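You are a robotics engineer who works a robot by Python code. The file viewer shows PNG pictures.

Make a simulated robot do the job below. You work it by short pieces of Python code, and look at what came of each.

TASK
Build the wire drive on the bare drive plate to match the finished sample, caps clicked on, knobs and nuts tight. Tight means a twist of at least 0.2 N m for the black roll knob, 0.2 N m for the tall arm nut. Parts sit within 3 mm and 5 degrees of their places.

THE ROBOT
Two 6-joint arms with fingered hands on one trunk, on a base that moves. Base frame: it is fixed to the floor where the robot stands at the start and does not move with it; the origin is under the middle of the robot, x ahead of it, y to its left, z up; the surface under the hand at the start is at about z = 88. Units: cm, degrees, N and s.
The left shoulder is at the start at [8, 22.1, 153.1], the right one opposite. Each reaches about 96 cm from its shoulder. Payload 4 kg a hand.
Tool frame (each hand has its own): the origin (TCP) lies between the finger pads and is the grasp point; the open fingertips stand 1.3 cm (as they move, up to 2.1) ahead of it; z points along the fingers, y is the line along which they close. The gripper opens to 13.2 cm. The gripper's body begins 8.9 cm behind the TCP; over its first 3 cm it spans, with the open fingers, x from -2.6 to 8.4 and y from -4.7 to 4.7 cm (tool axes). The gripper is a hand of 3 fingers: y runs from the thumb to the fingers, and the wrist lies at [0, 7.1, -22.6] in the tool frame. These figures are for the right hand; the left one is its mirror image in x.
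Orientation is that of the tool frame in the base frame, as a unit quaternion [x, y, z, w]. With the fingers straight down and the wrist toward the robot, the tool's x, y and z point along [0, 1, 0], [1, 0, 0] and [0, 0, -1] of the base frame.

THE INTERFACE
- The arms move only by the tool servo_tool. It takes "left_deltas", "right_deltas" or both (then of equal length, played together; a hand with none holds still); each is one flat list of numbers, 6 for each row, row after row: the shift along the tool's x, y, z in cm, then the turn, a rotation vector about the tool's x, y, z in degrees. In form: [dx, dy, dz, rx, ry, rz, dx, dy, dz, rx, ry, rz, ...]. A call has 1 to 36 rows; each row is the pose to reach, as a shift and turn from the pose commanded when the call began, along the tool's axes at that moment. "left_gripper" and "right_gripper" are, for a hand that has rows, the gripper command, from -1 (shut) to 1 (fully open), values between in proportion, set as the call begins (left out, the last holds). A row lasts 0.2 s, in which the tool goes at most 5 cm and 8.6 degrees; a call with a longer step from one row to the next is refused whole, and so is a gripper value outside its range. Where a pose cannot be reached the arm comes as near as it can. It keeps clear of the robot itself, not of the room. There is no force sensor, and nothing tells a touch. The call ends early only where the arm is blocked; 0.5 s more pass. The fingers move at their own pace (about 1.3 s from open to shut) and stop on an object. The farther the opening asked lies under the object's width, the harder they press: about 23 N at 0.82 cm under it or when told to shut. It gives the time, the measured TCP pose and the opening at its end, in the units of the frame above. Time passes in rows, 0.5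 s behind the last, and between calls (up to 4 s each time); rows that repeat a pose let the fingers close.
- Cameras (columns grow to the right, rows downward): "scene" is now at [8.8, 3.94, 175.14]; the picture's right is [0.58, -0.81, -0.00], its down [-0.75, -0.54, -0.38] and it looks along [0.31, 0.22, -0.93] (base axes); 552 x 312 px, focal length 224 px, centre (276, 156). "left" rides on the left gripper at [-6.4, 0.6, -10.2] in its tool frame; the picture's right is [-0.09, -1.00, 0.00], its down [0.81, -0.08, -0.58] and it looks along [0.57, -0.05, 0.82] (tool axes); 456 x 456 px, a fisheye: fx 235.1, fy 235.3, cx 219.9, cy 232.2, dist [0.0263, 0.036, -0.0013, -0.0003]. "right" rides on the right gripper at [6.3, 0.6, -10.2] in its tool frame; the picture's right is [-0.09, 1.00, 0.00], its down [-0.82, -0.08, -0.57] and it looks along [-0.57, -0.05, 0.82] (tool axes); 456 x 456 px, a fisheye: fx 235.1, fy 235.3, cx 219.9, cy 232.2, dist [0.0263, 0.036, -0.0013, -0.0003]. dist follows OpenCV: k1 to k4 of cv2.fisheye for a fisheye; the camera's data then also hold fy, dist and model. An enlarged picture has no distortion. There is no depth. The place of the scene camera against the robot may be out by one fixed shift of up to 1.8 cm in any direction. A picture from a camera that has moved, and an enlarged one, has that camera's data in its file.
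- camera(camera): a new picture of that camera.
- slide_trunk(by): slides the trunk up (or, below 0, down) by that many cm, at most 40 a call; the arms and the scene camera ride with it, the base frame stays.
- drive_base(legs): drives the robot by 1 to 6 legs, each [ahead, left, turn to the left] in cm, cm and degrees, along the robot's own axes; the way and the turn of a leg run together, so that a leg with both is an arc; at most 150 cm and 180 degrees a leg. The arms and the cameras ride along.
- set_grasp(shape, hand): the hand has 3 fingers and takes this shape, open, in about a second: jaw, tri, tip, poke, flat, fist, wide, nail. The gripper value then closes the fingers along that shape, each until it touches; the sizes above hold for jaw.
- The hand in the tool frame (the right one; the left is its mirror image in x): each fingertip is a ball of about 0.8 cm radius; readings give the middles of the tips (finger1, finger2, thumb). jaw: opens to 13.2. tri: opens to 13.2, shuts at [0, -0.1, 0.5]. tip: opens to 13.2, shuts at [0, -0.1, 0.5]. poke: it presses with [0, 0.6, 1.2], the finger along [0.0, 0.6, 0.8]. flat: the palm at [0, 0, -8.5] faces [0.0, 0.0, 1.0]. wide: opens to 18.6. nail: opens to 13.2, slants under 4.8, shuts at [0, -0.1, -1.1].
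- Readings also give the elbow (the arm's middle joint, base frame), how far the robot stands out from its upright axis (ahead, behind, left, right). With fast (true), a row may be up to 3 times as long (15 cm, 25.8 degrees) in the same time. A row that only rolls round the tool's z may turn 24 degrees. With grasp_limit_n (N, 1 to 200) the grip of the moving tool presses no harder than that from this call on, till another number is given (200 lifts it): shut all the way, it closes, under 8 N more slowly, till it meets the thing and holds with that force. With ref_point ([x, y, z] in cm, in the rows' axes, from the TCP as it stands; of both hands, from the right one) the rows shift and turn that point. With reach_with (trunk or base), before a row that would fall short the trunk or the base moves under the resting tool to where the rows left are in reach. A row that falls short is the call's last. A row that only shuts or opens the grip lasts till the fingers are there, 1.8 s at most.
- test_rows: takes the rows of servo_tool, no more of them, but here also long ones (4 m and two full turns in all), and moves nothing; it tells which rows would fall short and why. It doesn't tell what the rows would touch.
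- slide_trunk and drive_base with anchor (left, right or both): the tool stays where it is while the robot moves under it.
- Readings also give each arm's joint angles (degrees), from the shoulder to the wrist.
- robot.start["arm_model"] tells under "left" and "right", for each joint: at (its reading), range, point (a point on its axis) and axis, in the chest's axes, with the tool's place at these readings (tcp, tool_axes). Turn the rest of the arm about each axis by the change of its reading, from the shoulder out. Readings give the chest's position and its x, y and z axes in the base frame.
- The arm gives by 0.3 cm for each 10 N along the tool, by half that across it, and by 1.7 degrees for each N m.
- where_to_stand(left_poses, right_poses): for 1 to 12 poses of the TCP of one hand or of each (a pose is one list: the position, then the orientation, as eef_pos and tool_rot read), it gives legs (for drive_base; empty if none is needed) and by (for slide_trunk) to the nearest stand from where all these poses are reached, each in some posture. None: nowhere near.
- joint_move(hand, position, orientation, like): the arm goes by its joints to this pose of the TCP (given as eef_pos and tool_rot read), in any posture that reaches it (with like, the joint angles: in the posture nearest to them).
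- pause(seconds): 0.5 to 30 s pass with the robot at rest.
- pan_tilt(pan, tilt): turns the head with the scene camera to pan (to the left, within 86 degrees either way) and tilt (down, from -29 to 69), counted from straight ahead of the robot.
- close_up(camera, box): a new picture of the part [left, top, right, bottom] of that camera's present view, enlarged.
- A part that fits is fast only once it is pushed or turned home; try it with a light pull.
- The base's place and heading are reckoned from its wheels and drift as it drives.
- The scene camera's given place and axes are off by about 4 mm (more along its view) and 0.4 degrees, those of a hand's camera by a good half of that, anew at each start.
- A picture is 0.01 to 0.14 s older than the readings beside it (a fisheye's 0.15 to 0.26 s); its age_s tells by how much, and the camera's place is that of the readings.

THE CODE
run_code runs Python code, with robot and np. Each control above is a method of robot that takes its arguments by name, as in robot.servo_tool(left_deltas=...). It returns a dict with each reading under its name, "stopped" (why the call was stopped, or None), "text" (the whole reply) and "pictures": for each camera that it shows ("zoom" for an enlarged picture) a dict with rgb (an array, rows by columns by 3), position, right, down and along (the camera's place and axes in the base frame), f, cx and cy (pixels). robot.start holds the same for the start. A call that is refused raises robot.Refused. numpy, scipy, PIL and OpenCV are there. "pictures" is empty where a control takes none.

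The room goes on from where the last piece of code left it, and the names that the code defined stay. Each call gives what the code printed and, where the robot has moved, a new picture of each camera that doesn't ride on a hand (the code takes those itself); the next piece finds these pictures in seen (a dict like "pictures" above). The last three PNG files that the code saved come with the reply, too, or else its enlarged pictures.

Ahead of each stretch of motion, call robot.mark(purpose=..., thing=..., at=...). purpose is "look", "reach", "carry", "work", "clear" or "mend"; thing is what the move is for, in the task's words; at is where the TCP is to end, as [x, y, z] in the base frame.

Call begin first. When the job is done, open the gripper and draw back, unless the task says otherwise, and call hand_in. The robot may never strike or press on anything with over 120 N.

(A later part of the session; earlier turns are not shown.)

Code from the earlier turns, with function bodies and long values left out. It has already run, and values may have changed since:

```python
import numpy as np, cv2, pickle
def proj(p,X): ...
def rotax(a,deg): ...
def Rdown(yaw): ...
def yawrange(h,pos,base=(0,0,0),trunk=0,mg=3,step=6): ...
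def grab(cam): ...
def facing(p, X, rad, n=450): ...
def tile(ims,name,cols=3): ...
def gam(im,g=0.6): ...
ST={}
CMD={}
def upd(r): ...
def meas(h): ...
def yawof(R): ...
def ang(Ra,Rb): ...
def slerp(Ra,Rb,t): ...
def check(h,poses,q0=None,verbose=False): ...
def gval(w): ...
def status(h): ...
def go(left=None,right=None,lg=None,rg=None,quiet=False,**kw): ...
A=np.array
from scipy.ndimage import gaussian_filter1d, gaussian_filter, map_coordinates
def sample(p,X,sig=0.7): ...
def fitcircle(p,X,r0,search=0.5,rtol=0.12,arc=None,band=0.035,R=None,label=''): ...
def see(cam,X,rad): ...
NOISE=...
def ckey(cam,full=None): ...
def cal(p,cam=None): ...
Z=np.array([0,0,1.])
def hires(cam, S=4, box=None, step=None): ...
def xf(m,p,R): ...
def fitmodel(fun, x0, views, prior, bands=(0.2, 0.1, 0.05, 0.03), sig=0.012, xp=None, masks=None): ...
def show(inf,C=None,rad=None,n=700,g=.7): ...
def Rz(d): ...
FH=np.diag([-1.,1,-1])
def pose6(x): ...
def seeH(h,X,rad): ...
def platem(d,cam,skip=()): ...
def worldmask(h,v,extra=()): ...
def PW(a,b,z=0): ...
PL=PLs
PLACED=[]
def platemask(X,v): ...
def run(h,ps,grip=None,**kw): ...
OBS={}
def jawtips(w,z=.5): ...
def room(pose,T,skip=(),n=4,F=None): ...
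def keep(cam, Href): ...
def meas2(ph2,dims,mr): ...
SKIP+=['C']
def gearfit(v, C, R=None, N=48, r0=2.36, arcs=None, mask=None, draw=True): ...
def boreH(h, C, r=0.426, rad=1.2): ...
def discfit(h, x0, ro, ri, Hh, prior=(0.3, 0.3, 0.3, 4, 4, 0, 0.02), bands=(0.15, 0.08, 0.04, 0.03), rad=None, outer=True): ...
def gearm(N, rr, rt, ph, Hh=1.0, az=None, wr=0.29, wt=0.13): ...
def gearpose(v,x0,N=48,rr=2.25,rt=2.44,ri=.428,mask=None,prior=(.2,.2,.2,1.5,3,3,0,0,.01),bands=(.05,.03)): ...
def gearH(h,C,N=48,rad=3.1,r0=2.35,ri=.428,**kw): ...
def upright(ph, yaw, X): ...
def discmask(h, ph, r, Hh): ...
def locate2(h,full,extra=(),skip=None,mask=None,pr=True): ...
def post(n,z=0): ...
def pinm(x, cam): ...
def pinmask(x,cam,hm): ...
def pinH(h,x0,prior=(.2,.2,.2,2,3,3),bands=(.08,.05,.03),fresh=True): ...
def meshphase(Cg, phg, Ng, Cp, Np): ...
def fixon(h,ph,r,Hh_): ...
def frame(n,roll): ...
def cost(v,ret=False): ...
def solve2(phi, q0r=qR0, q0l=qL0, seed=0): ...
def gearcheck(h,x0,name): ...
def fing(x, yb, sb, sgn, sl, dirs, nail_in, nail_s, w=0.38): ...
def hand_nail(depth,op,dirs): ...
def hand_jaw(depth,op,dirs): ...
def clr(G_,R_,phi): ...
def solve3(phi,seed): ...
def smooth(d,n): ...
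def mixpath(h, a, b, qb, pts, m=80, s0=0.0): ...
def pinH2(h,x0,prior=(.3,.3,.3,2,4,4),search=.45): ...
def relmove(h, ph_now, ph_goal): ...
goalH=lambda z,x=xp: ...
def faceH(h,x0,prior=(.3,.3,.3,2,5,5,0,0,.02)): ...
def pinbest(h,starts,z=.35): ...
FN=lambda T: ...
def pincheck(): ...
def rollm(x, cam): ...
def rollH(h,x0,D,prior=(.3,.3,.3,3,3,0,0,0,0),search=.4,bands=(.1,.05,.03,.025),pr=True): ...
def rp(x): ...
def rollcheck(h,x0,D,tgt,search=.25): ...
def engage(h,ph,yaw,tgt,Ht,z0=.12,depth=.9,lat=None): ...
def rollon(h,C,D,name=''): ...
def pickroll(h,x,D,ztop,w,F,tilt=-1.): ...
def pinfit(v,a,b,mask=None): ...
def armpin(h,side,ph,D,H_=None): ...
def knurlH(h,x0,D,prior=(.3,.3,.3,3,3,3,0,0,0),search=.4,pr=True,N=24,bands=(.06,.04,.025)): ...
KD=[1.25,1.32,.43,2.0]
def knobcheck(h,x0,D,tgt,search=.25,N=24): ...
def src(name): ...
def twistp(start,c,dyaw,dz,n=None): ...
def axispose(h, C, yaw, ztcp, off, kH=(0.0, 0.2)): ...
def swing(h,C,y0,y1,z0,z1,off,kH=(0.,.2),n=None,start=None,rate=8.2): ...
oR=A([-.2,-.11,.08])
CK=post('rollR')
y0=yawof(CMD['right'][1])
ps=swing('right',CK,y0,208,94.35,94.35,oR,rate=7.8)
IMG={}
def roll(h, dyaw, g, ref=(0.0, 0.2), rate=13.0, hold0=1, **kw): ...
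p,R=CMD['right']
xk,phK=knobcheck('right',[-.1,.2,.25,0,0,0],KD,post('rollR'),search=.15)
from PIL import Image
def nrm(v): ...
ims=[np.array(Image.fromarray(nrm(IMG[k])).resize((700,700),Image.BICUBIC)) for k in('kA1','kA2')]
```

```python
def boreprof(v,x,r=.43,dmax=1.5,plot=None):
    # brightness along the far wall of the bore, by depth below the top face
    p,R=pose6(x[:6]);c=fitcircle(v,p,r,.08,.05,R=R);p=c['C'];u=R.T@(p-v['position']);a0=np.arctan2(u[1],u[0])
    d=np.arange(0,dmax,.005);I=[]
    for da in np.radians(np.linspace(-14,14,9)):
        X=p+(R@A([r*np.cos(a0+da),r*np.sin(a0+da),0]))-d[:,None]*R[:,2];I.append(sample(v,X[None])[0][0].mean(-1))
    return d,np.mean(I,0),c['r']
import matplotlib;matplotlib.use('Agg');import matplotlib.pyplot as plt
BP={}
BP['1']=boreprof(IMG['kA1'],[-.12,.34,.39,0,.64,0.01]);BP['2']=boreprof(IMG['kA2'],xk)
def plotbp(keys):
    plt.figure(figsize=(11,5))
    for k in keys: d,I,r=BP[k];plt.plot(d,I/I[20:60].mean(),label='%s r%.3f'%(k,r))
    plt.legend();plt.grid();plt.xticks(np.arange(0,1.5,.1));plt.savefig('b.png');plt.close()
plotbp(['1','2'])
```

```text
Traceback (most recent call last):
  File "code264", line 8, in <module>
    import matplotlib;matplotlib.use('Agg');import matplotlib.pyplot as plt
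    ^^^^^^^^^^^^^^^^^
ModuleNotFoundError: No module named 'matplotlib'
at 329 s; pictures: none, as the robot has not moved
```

```python
BP={}
BP['1']=boreprof(IMG['kA1'],[-.12,.34,.39,0,.64,0.01]);BP['2']=boreprof(IMG['kA2'],xk)
def plotbp(keys,name='b.png'):
    im=np.full((420,1250,3),255,np.uint8);cols=[(255,0,0),(0,150,0),(0,0,255),(200,0,200),(0,170,170),(0,0,0)]
    for t in np.arange(0,1.51,.1): x=int(25+t*800);cv2.line(im,(x,0),(x,400),(220,220,220));cv2.putText(im,'%.1f'%t,(x-12,415),0,.45,(0,0,0))
    for j,k in enumerate(keys):
        d,I,r=BP[k];y=I/I[20:60].mean();pts=np.c_[25+d*800,400-np.clip(y,0,2.6)*150].astype(np.int32);cv2.polylines(im,[pts],False,cols[j%6],1,cv2.LINE_AA);cv2.putText(im,'%s r%.3f'%(k,r),(40,20+18*j),0,.5,cols[j%6])
    Image.fromarray(im).save(name)
plotbp(['1','2'])
```

```text
at 329 s; pictures: b.png
```

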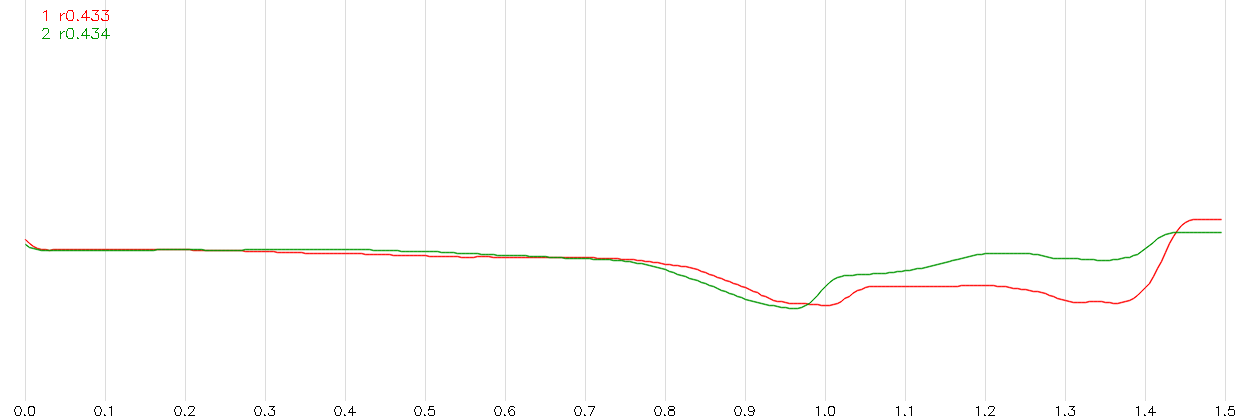

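```python
def roll(h,dyaw,g,ref=(0.,.2),rate=13.,hold0=1,dz=0.,dxy=(0,0),quiet=False,**kw):
    # grip row(s), a small shift (dz down along the tool), then a pure roll about the axis through ref (tool x,y)
    n=int(np.ceil(abs(dyaw)/rate))+1;w=np.ones(n);w[0]=w[-1]=.5;s=np.cumsum(w)/w.sum();d=[round(float(v),3) for v in(dxy[0],dxy[1],dz)]
    rows=[0.]*6*hold0+(d+[0,0,0] if any(d) else [])+[v for t in s for v in d+[0,0,round(-dyaw*t,3)]]
    p,R=CMD[h];c=p+R@(A([ref[0],ref[1],0])+A(d));R1=R@rotax([0,0,1],-dyaw)
    r=robot.servo_tool(**{h+'_deltas':rows,h+'_gripper':g},ref_point=[float(ref[0]),float(ref[1]),0.],**kw);upd(r)
    CMD[h]=(c-R1@A([ref[0],ref[1],0]),R1)
    if r['stopped']: print('STOPPED',r['text']);raise RuntimeError('stopped')
    if not quiet: status(h)
    return r
def edge(bp,lo=.3,hi=1.3):
    d,I,r=bp;g=np.gradient(gaussian_filter1d(I,2));m=(d>lo)&(d<hi);return round(float(d[m][g[m].argmax()]),3)
def knoblook(h,x,D,key,N=24):
    grab(h);x,i=knurlH(h,np.r_[x[:3],0,0,0],D,search=.15,N=N,pr=False);v=seeH(h,x[:3],.8);BP[key]=boreprof(v,x);IMG[key]=v
    p,R=meas(h);print(key,'in H',np.round(x[:6],2),'edge',edge(BP[key]),'yaw %.1f'%yawof(R),'lag %.2f'%(yawof(R)-yawof(CMD[h][1])),'err',p-CMD[h][0],'w',ST[h+'_width']);return x,i
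REF=(.03,.26)
robot.mark(purpose="work",thing="black roll knob",at=list(map(float,CMD['right'][0])))
for k in(3,4,5):
    y=yawof(CMD['right'][1])
    roll('right',213-y,gval(3.1),REF,rate=16,hold0=1 if k==3 else 0,dz=0 if k==3 else -.1,quiet=True)
    xa,_=knoblook('right',[-.1,.3,.35],KD,'%da'%k)
    roll('right',-105,-1,REF,rate=14,hold0=1,dz=.15,quiet=True)
    xk,i=knoblook('right',[-.1,.3,.35],KD,'%db'%k)
plotbp(['1','2','3b','4b','5a','5b'])
grab('right');xk,phK=knobcheck('right',xk,KD,post('rollR'),search=0)
```

```text
3a in H [-0.16  0.3   0.25  9.71  0.35  0.35] edge 0.995 yaw 213.0 lag 0.03 err [-0.24 -0.05  0.13] w 3.26
3b in H [-0.14  0.25  0.35  8.18  0.16  0.31] edge 0.96 yaw 108.1 lag 0.06 err [-0.16 -0.12  0.04] w 1.98
4a in H [-0.14  0.37  0.29  8.65  0.3   0.  ] edge 0.97 yaw 212.9 lag -0.07 err [-0.26  0.07  0.06] w 3.13
4b in H [-0.15  0.3   0.41  7.08  0.41  0.2 ] edge 0.925 yaw 107.7 lag -0.28 err [-0.17 -0.06 -0.04] w 2.01
5a in H [-0.13  0.32  0.27  7.49  0.12  0.16] edge 0.925 yaw 213.0 lag 0.03 err [-0.28  0.04  0.02] w 3.0
5b in H [-0.12  0.26  0.36  4.71  0.22 -0.04] edge 0.895 yaw 107.9 lag -0.05 err [-0.17 -0.02  0.01] w 1.73
knurl in H [-0.13  0.26  0.37  4.67  0.23  0.09  1.25  1.32  0.43] sd [0.03 0.   0.04 0.26 0.58 0.57] score 133
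right cam err [-0.03 -0.19 -0.12 -0.14  0.13  0.13] sd [0.02 0.01 0.01] n 231 229 inl 0.85 scores [191, 191, 191, 124, 114, 110]
right true-cmd [-0.16 -0.07  0.01] [-0.08  0.08  0.1 ]
bottom [-0.   -0.09 -1.22] top [ 0.01 -0.09  4.8 ] tilt [0.11 0.24] phase 7.8
at 348 s; pictures: scene, b.png, a.png
```

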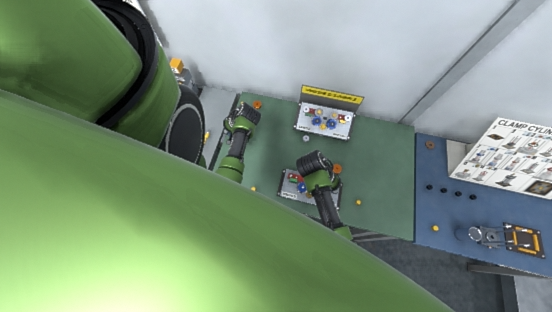

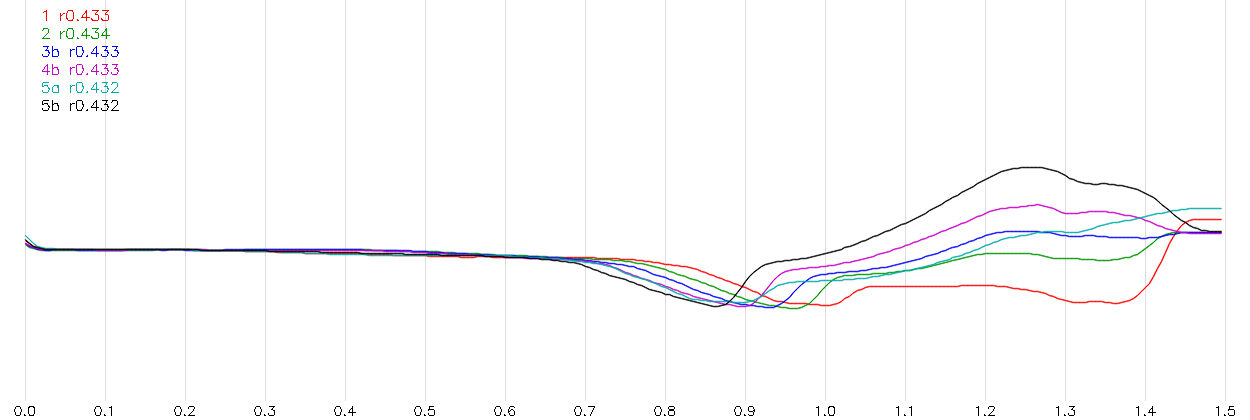

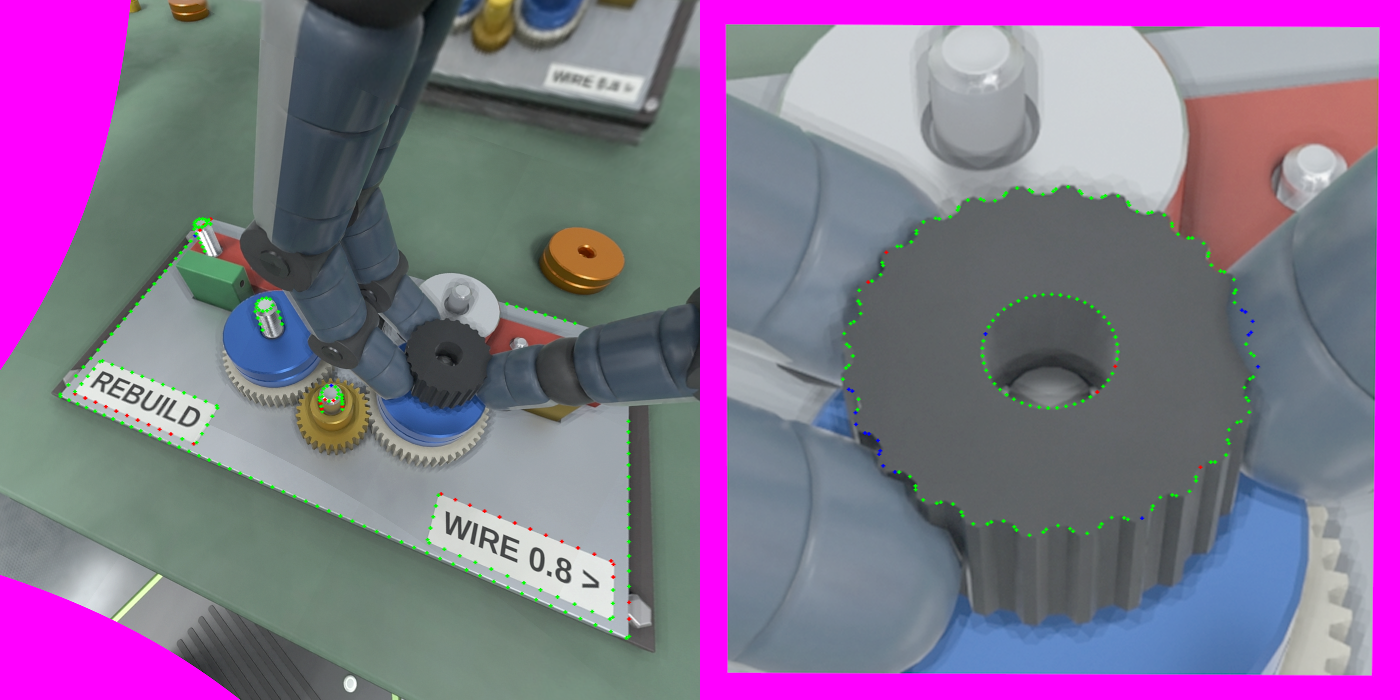

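```python
def rundown(h,name,D,ks,y0,dy,REF,xg,N=24,lift=-.125,press=.15,w=3.1,force=20,lo=.3,hi=1.3):
    global xk
    for k in ks:
        y=yawof(CMD[h][1])
        roll(h,y0-y,gval(w),REF,rate=17,hold0=0,dz=lift,quiet=True)
        xa,_=knoblook(h,xg,D,'%s%da'%(name,k),N)
        roll(h,-dy,-1,REF,rate=14,hold0=1,dz=press,quiet=True,grasp_limit_n=force)
        xk,i=knoblook(h,xg,D,'%s%db'%(name,k),N)
        P=360/N;dph=(xk[3]-xa[3]+P/2)%P-P/2;de=edge(BP['%s%da'%(name,k)],lo,hi)-edge(BP['%s%db'%(name,k)],lo,hi)
        print('   stroke',k,'phase change %.1f'%dph,'sank %.3f'%de)
        if not(-4.2<dph<1.2) or de<.015: break
    return i
robot.mark(purpose="work",thing="black roll knob",at=list(map(float,CMD['right'][0])))
i=rundown('right','A',KD,range(6,13),215,109,(.08,.26),[-.12,.3,.3])
plotbp([k for k in BP if k[0]=='A' and k[-1]=='b'][-6:])
grab('right');xk,phK=knobcheck('right',xk,KD,post('rollR'),search=0)
```

```text
A6a in H [-0.15  0.28  0.32  3.65  0.07  0.  ] edge 0.89 yaw 214.9 lag -0.13 err [-0.22 -0.04 -0.06] w 3.08
A6b in H [-0.13  0.25  0.41  0.94  0.36  0.19] edge 0.85 yaw 105.6 lag -0.37 err [-0.25 -0.14  0.09] w 1.9
   stroke 6 phase change -2.7 sank 0.040
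A7a in H [-0.17  0.27  0.26 12.27  0.18  0.25] edge 0.845 yaw 214.9 lag -0.13 err [-0.2  -0.1   0.03] w 3.14
A7b in H [-0.17  0.21  0.41 10.61  0.02  0.34] edge 0.815 yaw 106.3 lag 0.33 err [-0.12 -0.09 -0.07] w 1.81
   stroke 7 phase change -1.7 sank 0.030
A8a in H [-0.17  0.22  0.3   7.01  0.    0.11] edge 0.81 yaw 215.0 lag -0.03 err [-0.32  0.06  0.04] w 3.09
A8b in H [-0.16  0.2   0.42  5.86  0.25  0.07] edge 0.775 yaw 106.1 lag 0.10 err [-0.01 -0.08  0.03] w 1.87
   stroke 8 phase change -1.2 sank 0.035
A9a in H [-0.17  0.25  0.26  2.58  0.04  0.03] edge 0.775 yaw 215.0 lag -0.03 err [-0.22 -0.04  0.09] w 3.01
A9b in H [-0.15  0.3   0.36  1.46  0.42  0.24] edge 0.76 yaw 106.1 lag 0.10 err [-0.11 -0.14  0.05] w 1.68
   stroke 9 phase change -1.1 sank 0.015
A10a in H [-0.22  0.29  0.33 12.55  0.25  0.3 ] edge 0.735 yaw 215.1 lag 0.08 err [-0.27 -0.03  0.03] w 3.1
A10b in H [-0.13  0.26  0.43 12.13  0.12  0.58] edge 0.68 yaw 105.9 lag -0.13 err [-0.2  -0.07 -0.03] w 1.69
   stroke 10 phase change -0.4 sank 0.055
A11a in H [-0.14  0.22  0.28  8.09  0.07  0.1 ] edge 0.69 yaw 215.1 lag 0.08 err [-0.16 -0.13 -0.07] w 3.02
A11b in H [-0.12  0.19  0.41  7.94  0.51  0.42] edge 0.645 yaw 106.0 lag -0.02 err [-0.28 -0.06  0.03] w 1.7
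   stroke 11 phase change -0.1 sank 0.045
A12a in H [-0.21  0.27  0.28  4.06  0.08  0.3 ] edge 0.655 yaw 215.1 lag 0.08 err [-0.25  0.08 -0.  ] w 3.2
A12b in H [-0.16  0.2   0.35  3.74 -0.06  0.2 ] edge 0.62 yaw 105.9 lag -0.13 err [-0.14  0.03  0.05] w 1.83
   stroke 12 phase change -0.3 sank 0.035
knurl in H [-0.16  0.2   0.36  3.71 -0.03  0.21  1.25  1.32  0.43] sd [0.03 0.   0.05 0.26 0.61 0.57] score 133
right cam err [-0.   -0.1  -0.11 -0.07  0.1   0.8 ] sd [0.01 0.01 0.01] n 237 234 inl 0.83 scores [193, 193, 193, 193, 143, 110]
right true-cmd [-0.15 -0.   -0.07] [ 0.04 -0.09  0.81]
bottom [ 0.   -0.09 -1.48] top [ 0.   -0.09  4.54] tilt [-0.04  0.1 ] phase 5.5
at 388 s; pictures: scene, b.png, a.png
```

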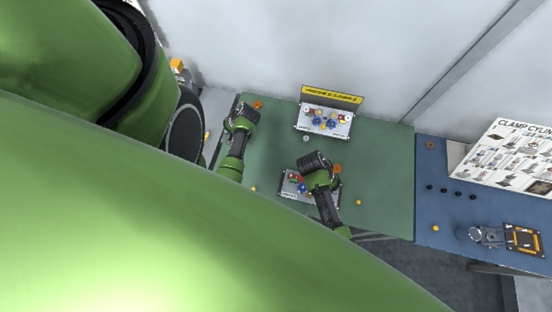

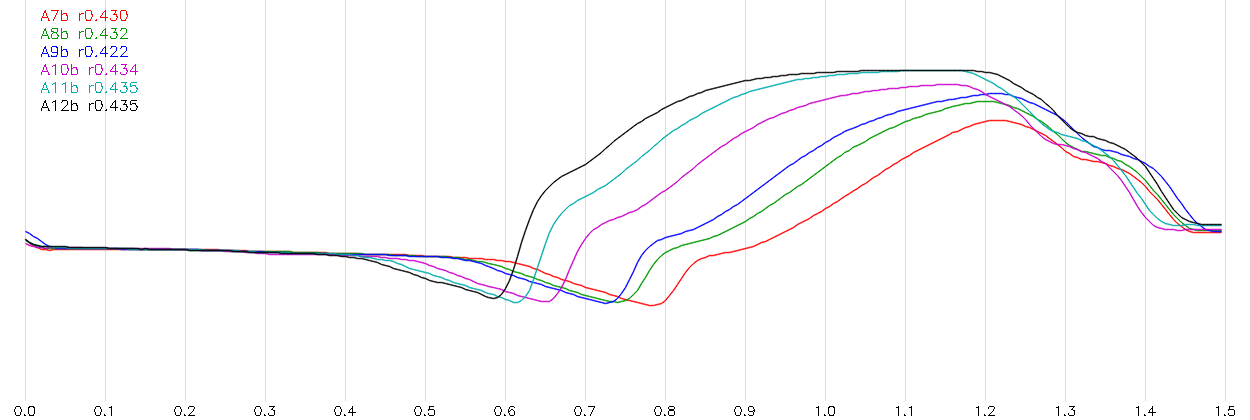

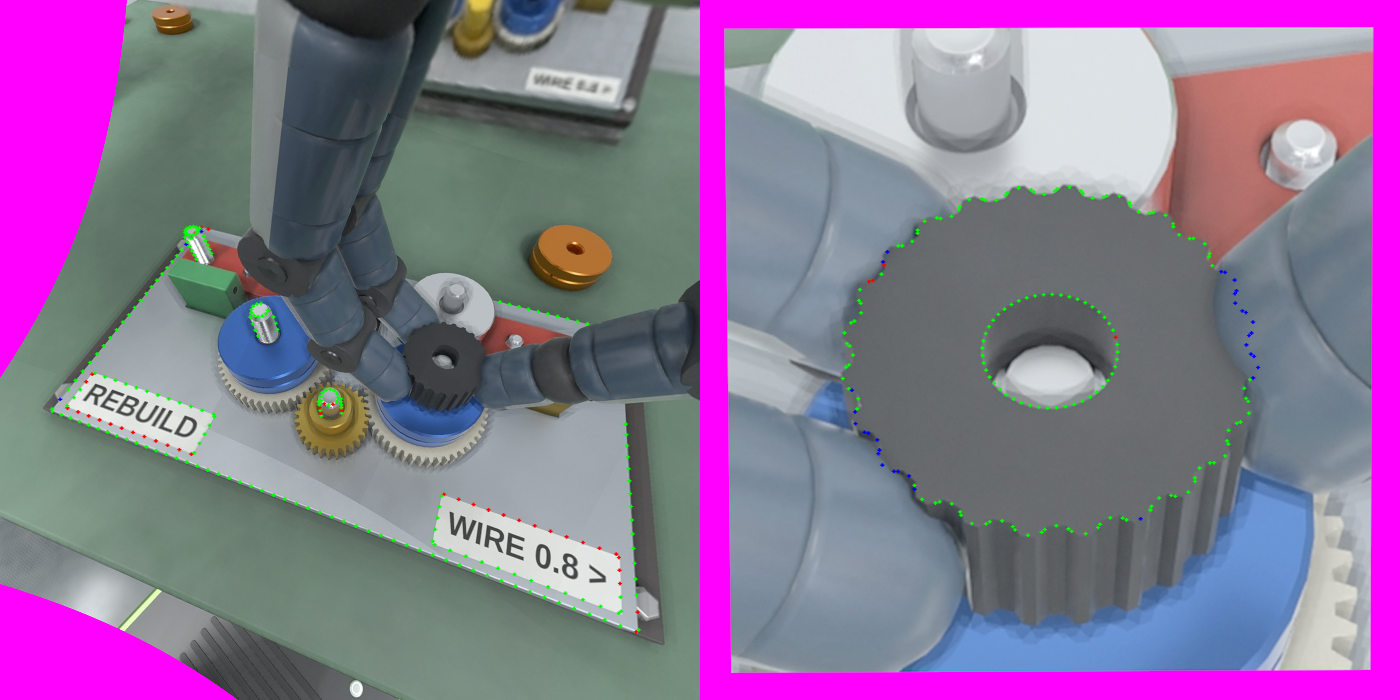

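```python
print(CMD['right'][0][2]-89.6)
robot.mark(purpose="work",thing="black roll knob",at=list(map(float,CMD['right'][0])))
i=rundown('right','A',KD,range(13,17),215,109,(.1,.24),[-.12,.25,.3],force=23,lift=-.135)
plotbp([k for k in BP if k[0]=='A' and k[-1]=='b'][-6:])
grab('right');xk,phK=knobcheck('right',xk,KD,post('rollR'),search=0)
```

```text
4.2449999999999335
A13a in H [-0.24  0.21  0.3   0.25 -0.    0.43] edge 0.615 yaw 215.0 lag -0.03 err [-0.22  0.02 -0.02] w 3.01
A13b in H [-0.19  0.28  0.36  0.07  0.42  0.51] edge 0.575 yaw 106.0 lag -0.02 err [-0.18 -0.11  0.05] w 1.58
   stroke 13 phase change -0.2 sank 0.040
A14a in H [-0.16  0.19  0.24 11.85  0.02  0.22] edge 0.58 yaw 215.0 lag -0.03 err [-0.2   0.06  0.03] w 3.23
A14b in H [-0.11  0.16  0.34 14.84 -0.04  0.22] edge 0.54 yaw 106.3 lag 0.33 err [-0.23  0.07  0.05] w 1.83
   stroke 14 phase change 3.0 sank 0.040
knurl in H [-0.12  0.16  0.34 14.82  0.01  0.41  1.25  1.32  0.43] sd [0.03 0.01 0.05 0.27 0.62 0.62] score 126
right cam err [ 0.1  -0.13 -0.12  0.03 -0.04  0.33] sd [0.02 0.02 0.01] n 237 164 inl 0.49 scores [77, 77, 67, 57, 53, 45]
right true-cmd [-0.14 -0.03 -0.06] [ 0.21 -0.22  0.61]
bottom [ 0.08 -0.05 -1.52] top [ 0.08 -0.05  4.5 ] tilt [0.11 0.19] phase 1.4
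at 400 s; pictures: scene, b.png, a.png
```

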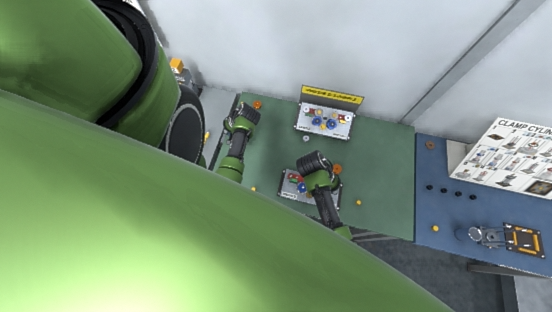

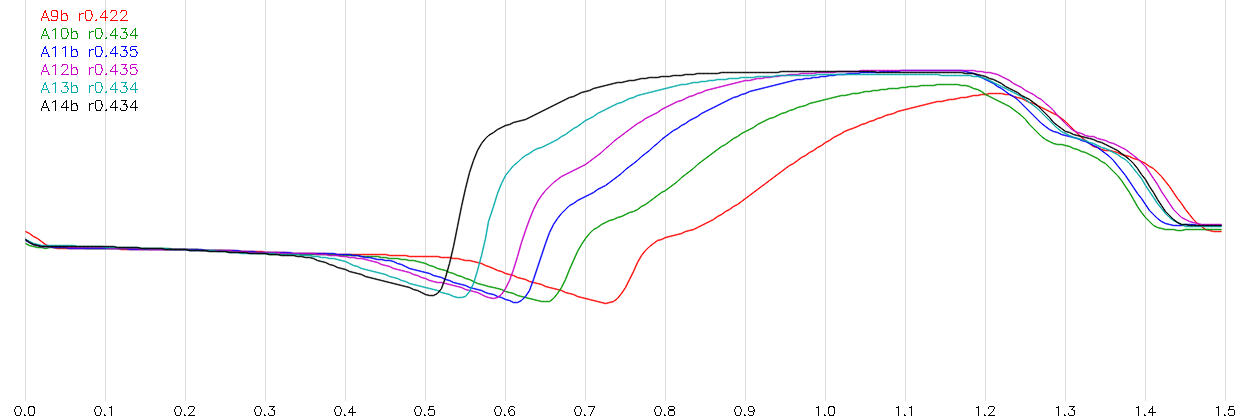

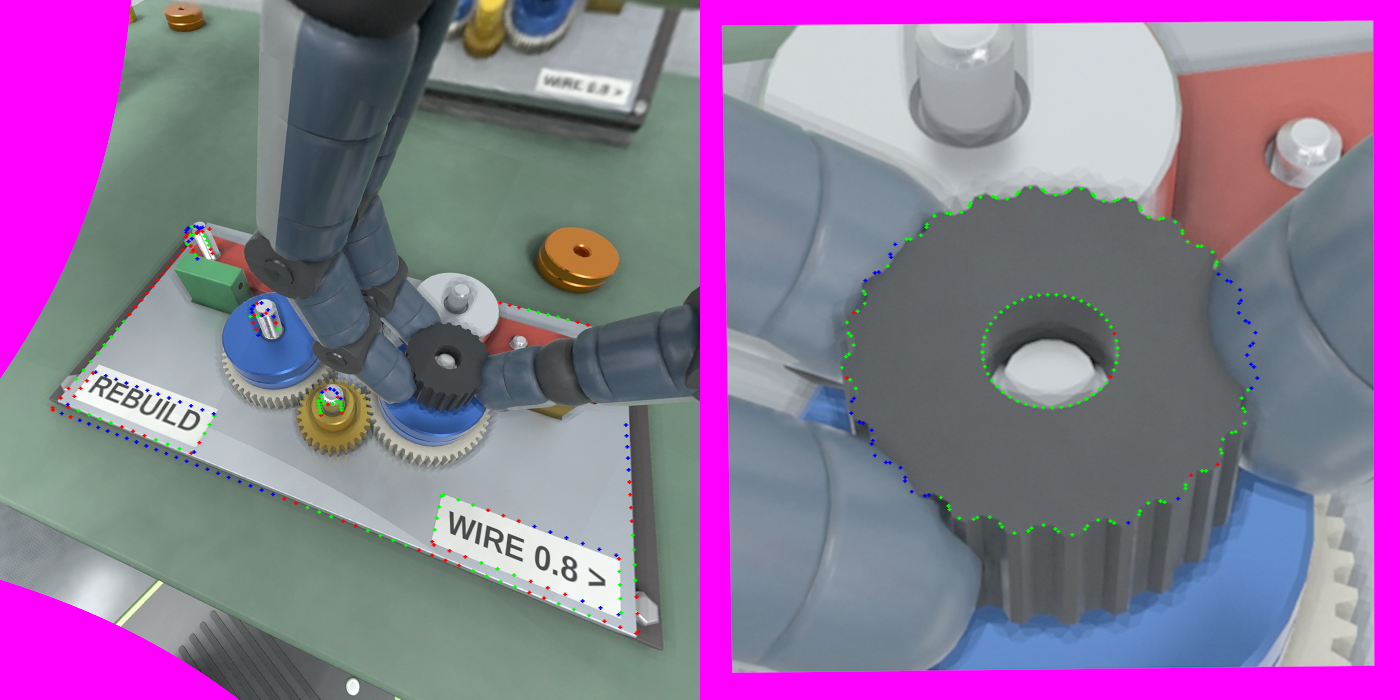

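```python
def platefit(cam,full=None,mask=None,x0s=((0,0,0),),noise=False,prior=(1,1,.1,3,0,0)):
    full=full or hires(cam)
    if not noise: NOISE.pop(ckey(cam,full),None)
    v=cal(full);m=worldmask(cam,v) if cam!='scene' else (lambda X:True)
    R=Rz(PL['th']);o=PW(0,0,0);M0=platem(PL,R.T@(v['position']-o),SKIP);res=[]
    for d in x0s:
        M=xf(M0,o+A([d[0],d[1],0]),Rz(d[2])@R);kp=m(M[0])&platemask(xf(M0,o,R)[0],v)&(True if mask is None else mask(M[0],v));uv=proj(v,M[0]);kp&=(uv.min(1)>10)&(uv[:,0]<v['rgb'].shape[1]-10)&(uv[:,1]<v['rgb'].shape[0]-10);Mk=(M0[0][kp],M0[1][kp])
        x,sd,inf=fitmodel(lambda x,k:xf(Mk,*pose6(x)),np.r_[o+A([d[0],d[1],0]),PL['th']+d[2],0,0],[v],prior,bands=(.2,.12,.06,.04,.03));i=inf[0]
        res.append(((i['w']*(np.abs(i['e'])<.02)).sum(),x,sd,i))
    res.sort(key=lambda r:-r[0]);sc,x,sd,i=res[0];print(cam,'plate',np.round(x,3),'d',np.round(x[:4]-np.r_[o,PL['th']],3),'sd',np.round(sd[:4],3),'scores',[int(r[0]) for r in res]);return x,i
def aboutk(c,d): o=PW(0,0,0);return tuple((c+Rz(d)@(o-c)-o)[:2])+(d,)
Hh=hires('right')
xp1,i=platefit('right',Hh,mask=discmask('right',phK,1.45,2.),x0s=[aboutk(CK,d) for d in(-1,-1.5,-2,-2.5,-3)],prior=(1,1,.2,3,.15,.15))
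Image.fromarray(show(i,g=.8,n=900)).save('a.png')
z=robot.close_up(camera='scene',box=[270,155,360,215])['pictures']['zoom'];Image.fromarray(z['rgb']).resize((z['rgb'].shape[1]*2,z['rgb'].shape[0]*2),Image.BICUBIC).save('b.png')
```

```text
right plate [ 35.89   4.84  89.74 290.25   0.14  -0.13] d [ 0.09  0.03  0.14 -1.5 ] sd [0.   0.01 0.01 0.02] scores [193, 192, 189, 189, 188]
at 400 s; pictures: a.png, b.png
```

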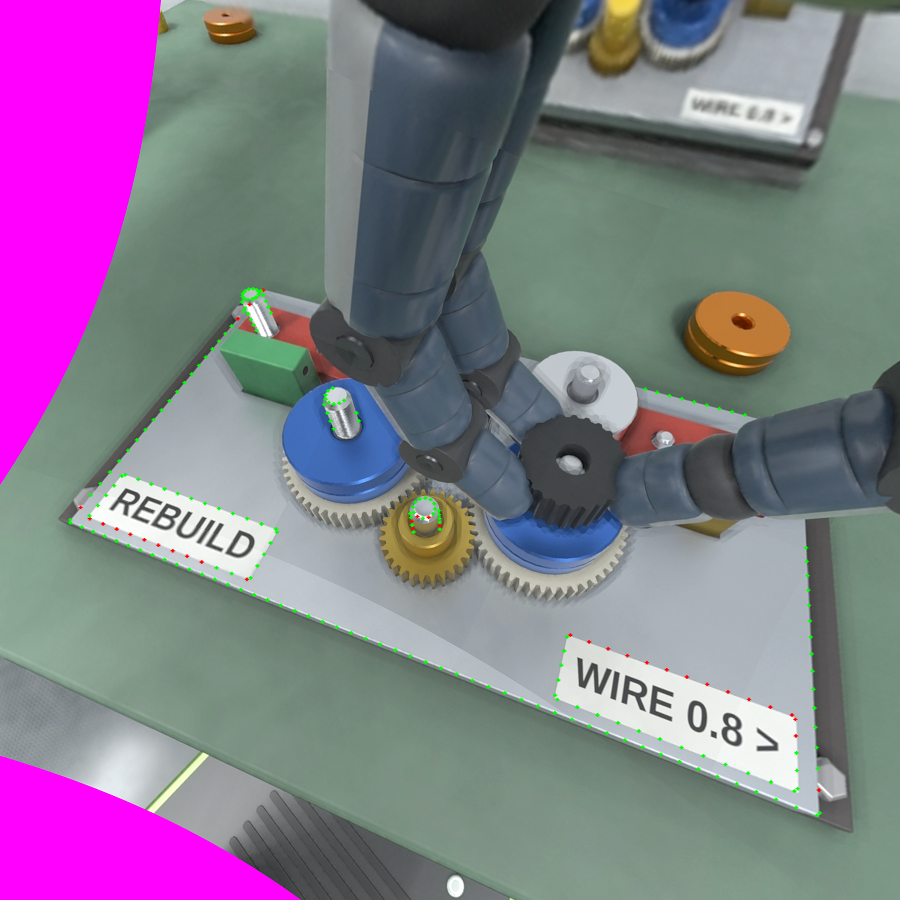

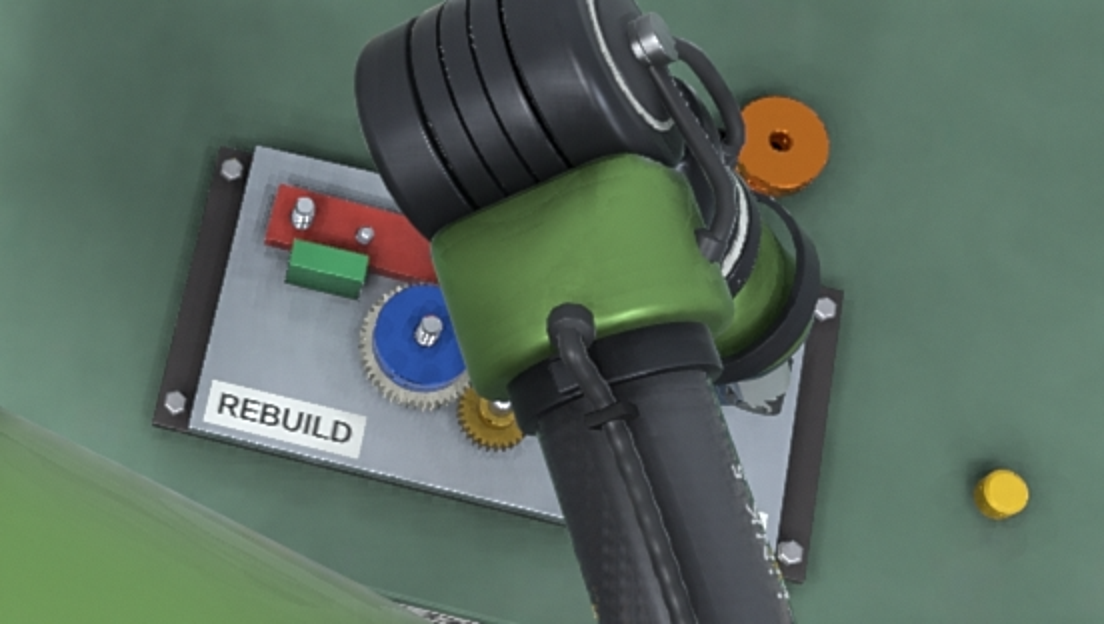

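```python
grab('scene');v=see('scene',PW(-5,-1,0),10)
R=Rz(PL['th']);o=PW(0,0,0);M0=platem(PL,R.T@(v['position']-o),SKIP);Y=M0[0];kp=((Y[:,0]<-4.5)|((Y[:,1]<-6.5)&(Y[:,0]<1.5)))&(Y[:,2]<.05)&platemask(xf(M0,o,R)[0],v);Mk=(M0[0][kp],M0[1][kp])
for d in(0,-1.5):
    x,sd,inf=fitmodel(lambda x,k:xf(Mk,*pose6(x)),np.r_[o,PL['th']+d,0,0],[v],(1,1,0,3,0,0),bands=(.5,.3,.15,.1));print(np.round(x,2),np.round(sd,2))
Image.fromarray(show(inf[0],g=.8,n=800)).save('a.png')
```

```text
[ 35.71   4.76  89.6  291.71   0.     0.  ] [0.02 0.02 0.   0.14 0.   0.  ]
[ 35.71   4.76  89.6  291.71   0.     0.  ] [0.02 0.02 0.   0.14 0.   0.  ]
at 400 s; pictures: a.png
```

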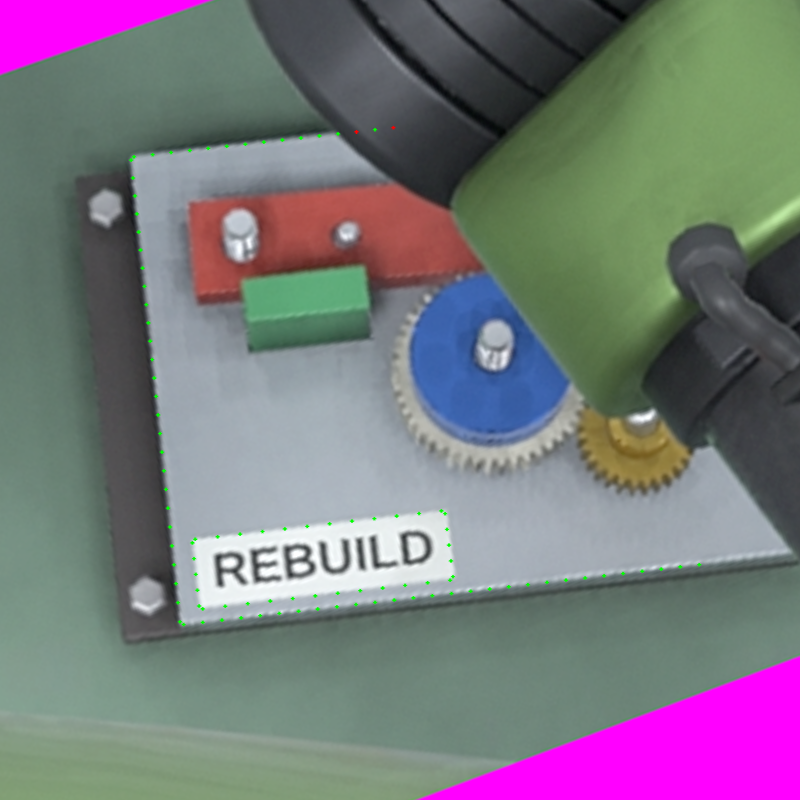

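```python
def roll(h,dyaw,g,ref=(0.,.2),rate=13.,hold0=1,dz=0.,dxy=(0,0),quiet=False,hold1=0,**kw):
    n=int(np.ceil(abs(dyaw)/rate))+1;w=np.ones(n);w[0]=w[-1]=.5;s=np.r_[np.cumsum(w)/w.sum(),[1]*hold1];d=[round(float(v),3) for v in(dxy[0],dxy[1],dz)]
    rows=[0.]*6*hold0+(d+[0,0,0] if any(d) else [])+[v for t in s for v in d+[0,0,round(-dyaw*t,3)]]
    p,R=CMD[h];c=p+R@(A([ref[0],ref[1],0])+A(d));R1=R@rotax([0,0,1],-dyaw)
    r=robot.servo_tool(**{h+'_deltas':[float(v) for v in rows],h+'_gripper':g},ref_point=[float(ref[0]),float(ref[1]),0.],**kw);upd(r)
    CMD[h]=(c-R1@A([ref[0],ref[1],0]),R1)
    if r['stopped']: print('STOPPED',r['text']);raise RuntimeError('stopped')
    if not quiet: status(h)
    return r
def trueyaw(h,x,D):
    ph=pose6(x[:6]);xp,i=platefit(h,mask=discmask(h,ph,D[1]+.12,D[3]),x0s=[aboutk(CMD[h][0],d) for d in(1,0,-1,-2,-3)],prior=(1,1,.2,3,.15,.15))
    y=yawof(meas(h)[1])-(xp[3]-PL['th']);print('   true yaw - cmd %.2f'%(y-yawof(CMD[h][1])));return y
REF=(.1,.22)
robot.mark(purpose="work",thing="black roll knob",at=list(map(float,CMD['right'][0])))
roll('right',205-yawof(CMD['right'][1]),gval(3.1),REF,rate=17,hold0=0,dz=-.1,quiet=True,hold1=1)
xa,_=knoblook('right',[-.12,.25,.3],KD,'A15a');ya=trueyaw('right',xa,KD)
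roll('right',-37.5,-1,REF,rate=9,hold0=2,dz=.06,quiet=True,hold1=1,grasp_limit_n=23)
xk,i=knoblook('right',[-.12,.25,.3],KD,'A15b');yb=trueyaw('right',xk,KD);print(ST['right_fingertips'])
print('knob turned (mod 15)',((yb+xk[3])-(ya+xa[3]))%15,'hand turned',yb-ya)
tile([gam(IMG['A15a'],.5),gam(IMG['A15b'],.5)],'a.png',2)
```

```text
A15a in H [-0.2   0.24  0.3   7.96  0.22  0.42] edge 0.555 yaw 204.9 lag -0.09 err [-0.19 -0.02 -0.09] w 3.06
right plate [ 35.67   4.91  89.79 292.68   0.26   0.01] d [-0.13  0.09  0.19  0.92] sd [0.   0.01 0.01 0.02] scores [93, 87, 64, 42, 38]
   true yaw - cmd -1.01
A15b in H [-0.03  0.25  0.37  1.53  0.67  0.37] edge 0.535 yaw 167.5 lag -0.00 err [-0.24 -0.17 -0.01] w 1.82
right plate [ 35.74   4.98  89.52 291.48   0.23   0.02] d [-0.06  0.16 -0.08 -0.28] sd [0.   0.01 0.01 0.03] scores [161, 159, 159, 159, 41]
   true yaw - cmd 0.28
[[1.19, 1.5, 0.52], [-1.2, 1.58, 0.46], [-0.01, -1.57, 0.26]]
knob turned (mod 15) 2.3566284001740314 hand turned -36.21076958237788
at 406 s; pictures: scene, a.png
```

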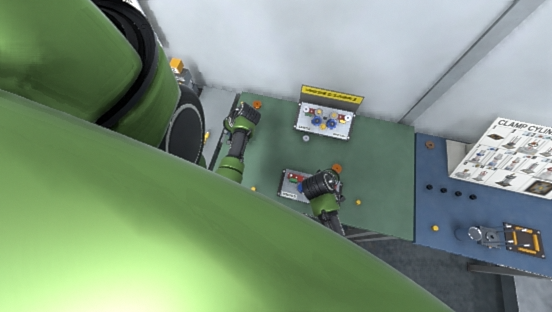

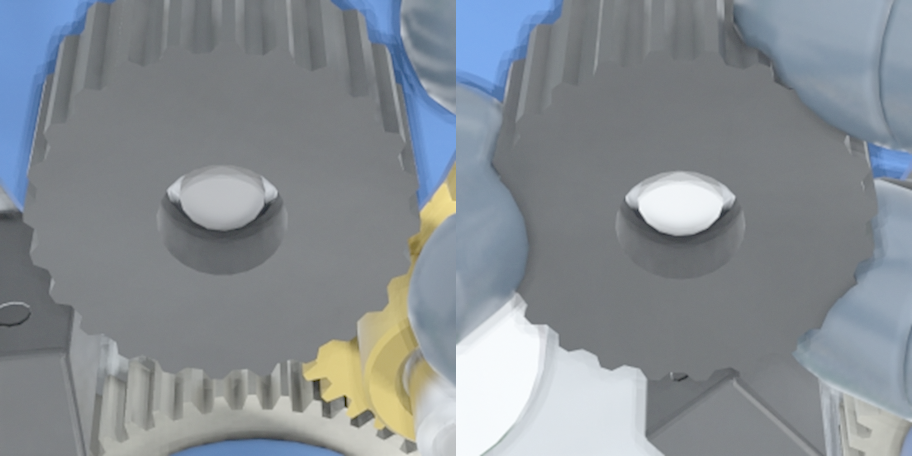

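```python
pb=(yb+xk[3])%15
roll('right',-22.5,-1,REF,rate=8,hold0=0,quiet=False,hold1=1,grasp_limit_n=40)
xk2,i=knoblook('right',[-.08,.25,.35],KD,'A15c');yc=trueyaw('right',xk2,KD);print(ST['right_fingertips'])
print('phase before',pb,'after',(yc+xk2[3])%15,'hand turned',yc-yb)
tile([gam(IMG['A15b'],.5),gam(IMG['A15c'],.5)],'a.png',2)
```

```text
right t 406.9 pos [35.34  0.79 93.84] yaw 145.4 err [-0.17 -0.18 -0.01] rot err [-0.15 -0.21  0.44] w 1.87 q [-52, -6, 0, 94, -40, -87, -92] chest z 158.43
A15c in H [0.04 0.25 0.35 7.66 0.56 0.18] edge 0.53 yaw 145.4 lag 0.44 err [-0.17 -0.18 -0.01] w 1.87
right plate [ 35.86   4.96  89.59 290.84   0.19   0.1 ] d [ 0.06  0.14 -0.01 -0.92] sd [0.   0.01 0.01 0.03] scores [147, 147, 147, 57, 35]
   true yaw - cmd 1.35
[[1.13, 1.5, 0.38], [-1.25, 1.68, 0.6], [-0.01, -1.57, 0.26]]
phase before 4.306459388907058 after 4.014934526948707 hand turned -21.42571846794661
at 407 s; pictures: scene, a.png
```

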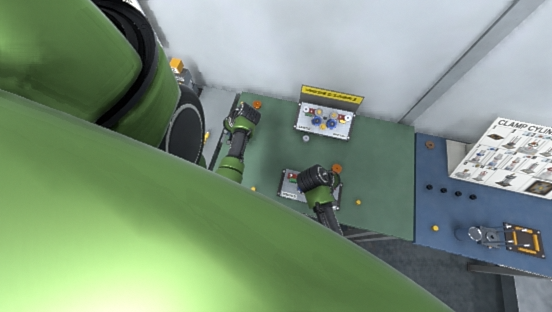

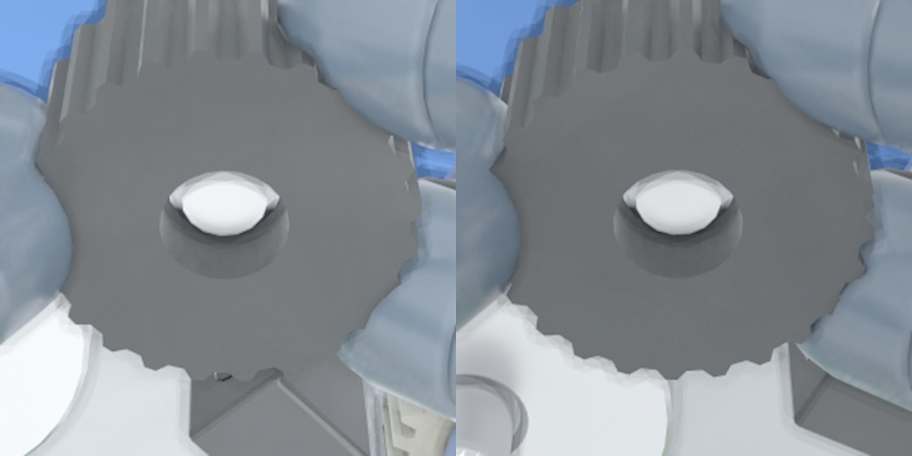

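```python
robot.mark(purpose="clear",thing="black roll knob",at=list(map(float,CMD['right'][0])))
go(right=[CMD['right']]*2,rg=gval(3.6))
xk3,i=knoblook('right',[-.08,.25,.35],KD,'A15d');yd=trueyaw('right',xk3,KD)
print('spring',yc-yd,'-> N m',(yc-yd)/1.7,'phase',(yd+xk3[3])%15)
grab('right');xk3,phK=knobcheck('right',xk3,KD,post('rollR'),search=0)
```

```text
right t 408.3 pos [35.23  0.92 93.65] yaw 144.9 err [-0.28 -0.05 -0.2 ] rot err [-0.05 -0.15 -0.08] w 3.73 q [-52, -5, 0, 94, -40, -87, -92] chest z 158.56
A15d in H [-0.15  0.16  0.37  9.35  0.39  0.39] edge 0.55 yaw 144.9 lag -0.08 err [-0.28 -0.05 -0.2 ] w 3.73
right plate [ 35.76   4.99  89.75 291.76   0.24   0.03] d [-0.04  0.17  0.15 -0.  ] sd [0.   0.01 0.01 0.03] scores [149, 148, 146, 46, 31]
   true yaw - cmd -0.07
spring 1.42693089218875 -> N m 0.8393711130522059 phase 4.277867168817693
knurl in H [-0.16  0.16  0.38  9.37  0.43  0.56  1.25  1.32  0.43] sd [0.03 0.   0.04 0.27 0.57 0.52] score 139
right cam err [ 0.03 -0.11 -0.11 -0.24 -0.03 -0.  ] sd [0.02 0.02 0.01] n 184 182 inl 0.81 scores [147, 147, 147, 147, 100, 99]
right true-cmd [-0.23 -0.   -0.11] [-0.32 -0.25 -0.14]
bottom [ 0.05 -0.14 -1.49] top [ 0.04 -0.12  4.53] tilt [-0.53  0.42] phase 4.2
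at 408 s; pictures: scene, a.png
```

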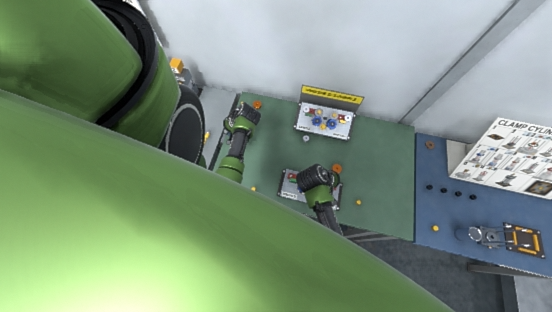

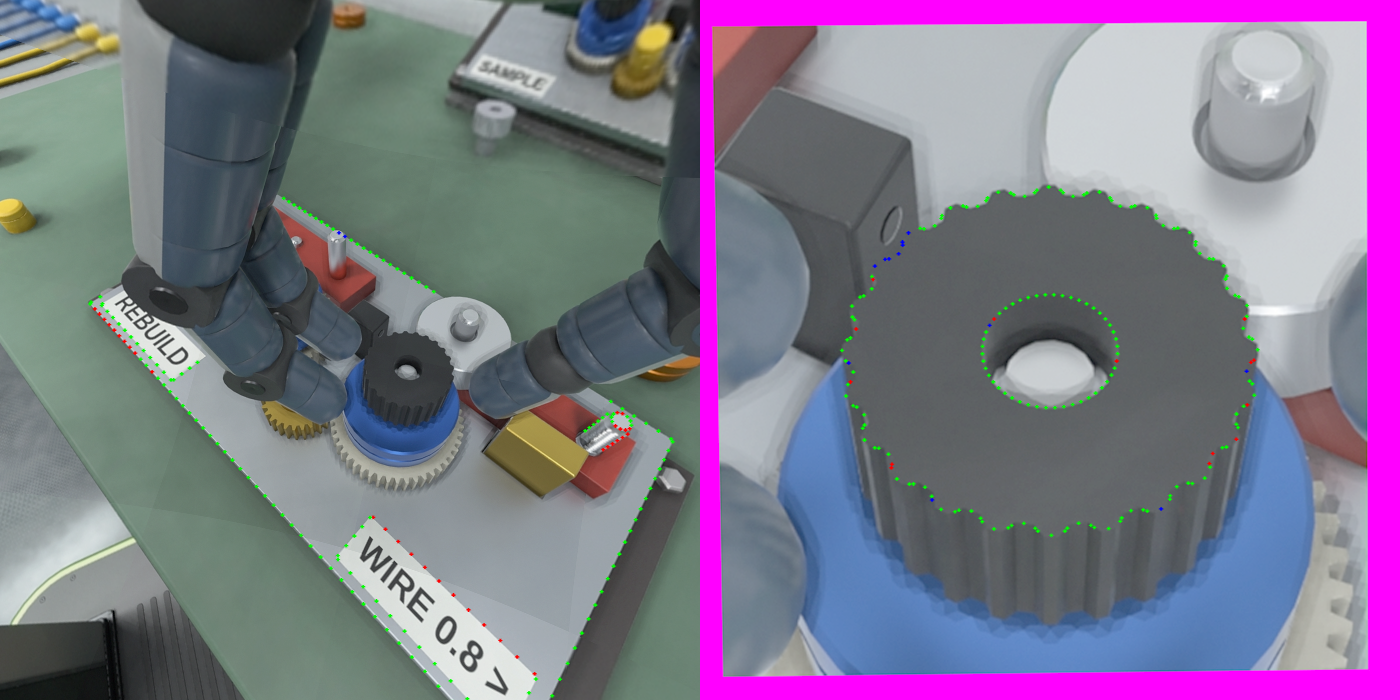

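```python
OBS['knobR']=('c',3.3,-2.02,1.33,2.37,4.42)
print({k:OBS[k] for k in('brass','green','black','studR','armR','apinR','prollR')});print(PLACED)
NA=A([52.5,18.15,90.9])
print(yawrange('right',NA+Z*.1,trunk=5.3),yawrange('right',NA+Z*3,trunk=5.3))
v=see('right',NA-Z*1.,3.);Image.fromarray(gam(facing(v,NA-Z*1.,3.,600),.8)).save('a.png')
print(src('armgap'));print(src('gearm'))
```

```text
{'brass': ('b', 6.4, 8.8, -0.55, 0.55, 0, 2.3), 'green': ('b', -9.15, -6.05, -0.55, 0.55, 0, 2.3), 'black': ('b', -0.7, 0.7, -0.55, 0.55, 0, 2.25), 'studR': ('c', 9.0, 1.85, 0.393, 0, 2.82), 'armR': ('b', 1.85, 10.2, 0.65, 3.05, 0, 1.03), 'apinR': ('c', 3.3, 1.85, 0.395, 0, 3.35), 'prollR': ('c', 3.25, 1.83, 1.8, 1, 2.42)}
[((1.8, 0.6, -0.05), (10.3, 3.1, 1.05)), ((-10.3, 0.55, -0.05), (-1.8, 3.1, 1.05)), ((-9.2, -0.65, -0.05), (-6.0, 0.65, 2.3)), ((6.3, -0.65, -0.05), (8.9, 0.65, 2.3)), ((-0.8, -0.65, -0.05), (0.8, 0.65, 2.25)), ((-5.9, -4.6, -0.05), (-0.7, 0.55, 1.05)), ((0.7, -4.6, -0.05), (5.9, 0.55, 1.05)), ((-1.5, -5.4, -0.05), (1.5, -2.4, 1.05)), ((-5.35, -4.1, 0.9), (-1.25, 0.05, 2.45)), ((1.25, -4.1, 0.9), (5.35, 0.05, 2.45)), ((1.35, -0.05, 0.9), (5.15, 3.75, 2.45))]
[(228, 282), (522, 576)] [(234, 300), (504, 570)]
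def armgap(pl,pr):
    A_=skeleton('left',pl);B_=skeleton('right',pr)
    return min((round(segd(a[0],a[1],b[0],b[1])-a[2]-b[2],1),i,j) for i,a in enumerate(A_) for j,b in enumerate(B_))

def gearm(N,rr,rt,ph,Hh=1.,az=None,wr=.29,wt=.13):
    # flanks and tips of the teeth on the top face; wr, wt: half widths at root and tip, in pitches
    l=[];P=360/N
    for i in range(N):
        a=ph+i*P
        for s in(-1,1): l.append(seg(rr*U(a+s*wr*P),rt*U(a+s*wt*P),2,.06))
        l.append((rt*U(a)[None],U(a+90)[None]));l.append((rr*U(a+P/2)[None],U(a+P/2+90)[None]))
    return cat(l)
at 408 s; pictures: a.png
```

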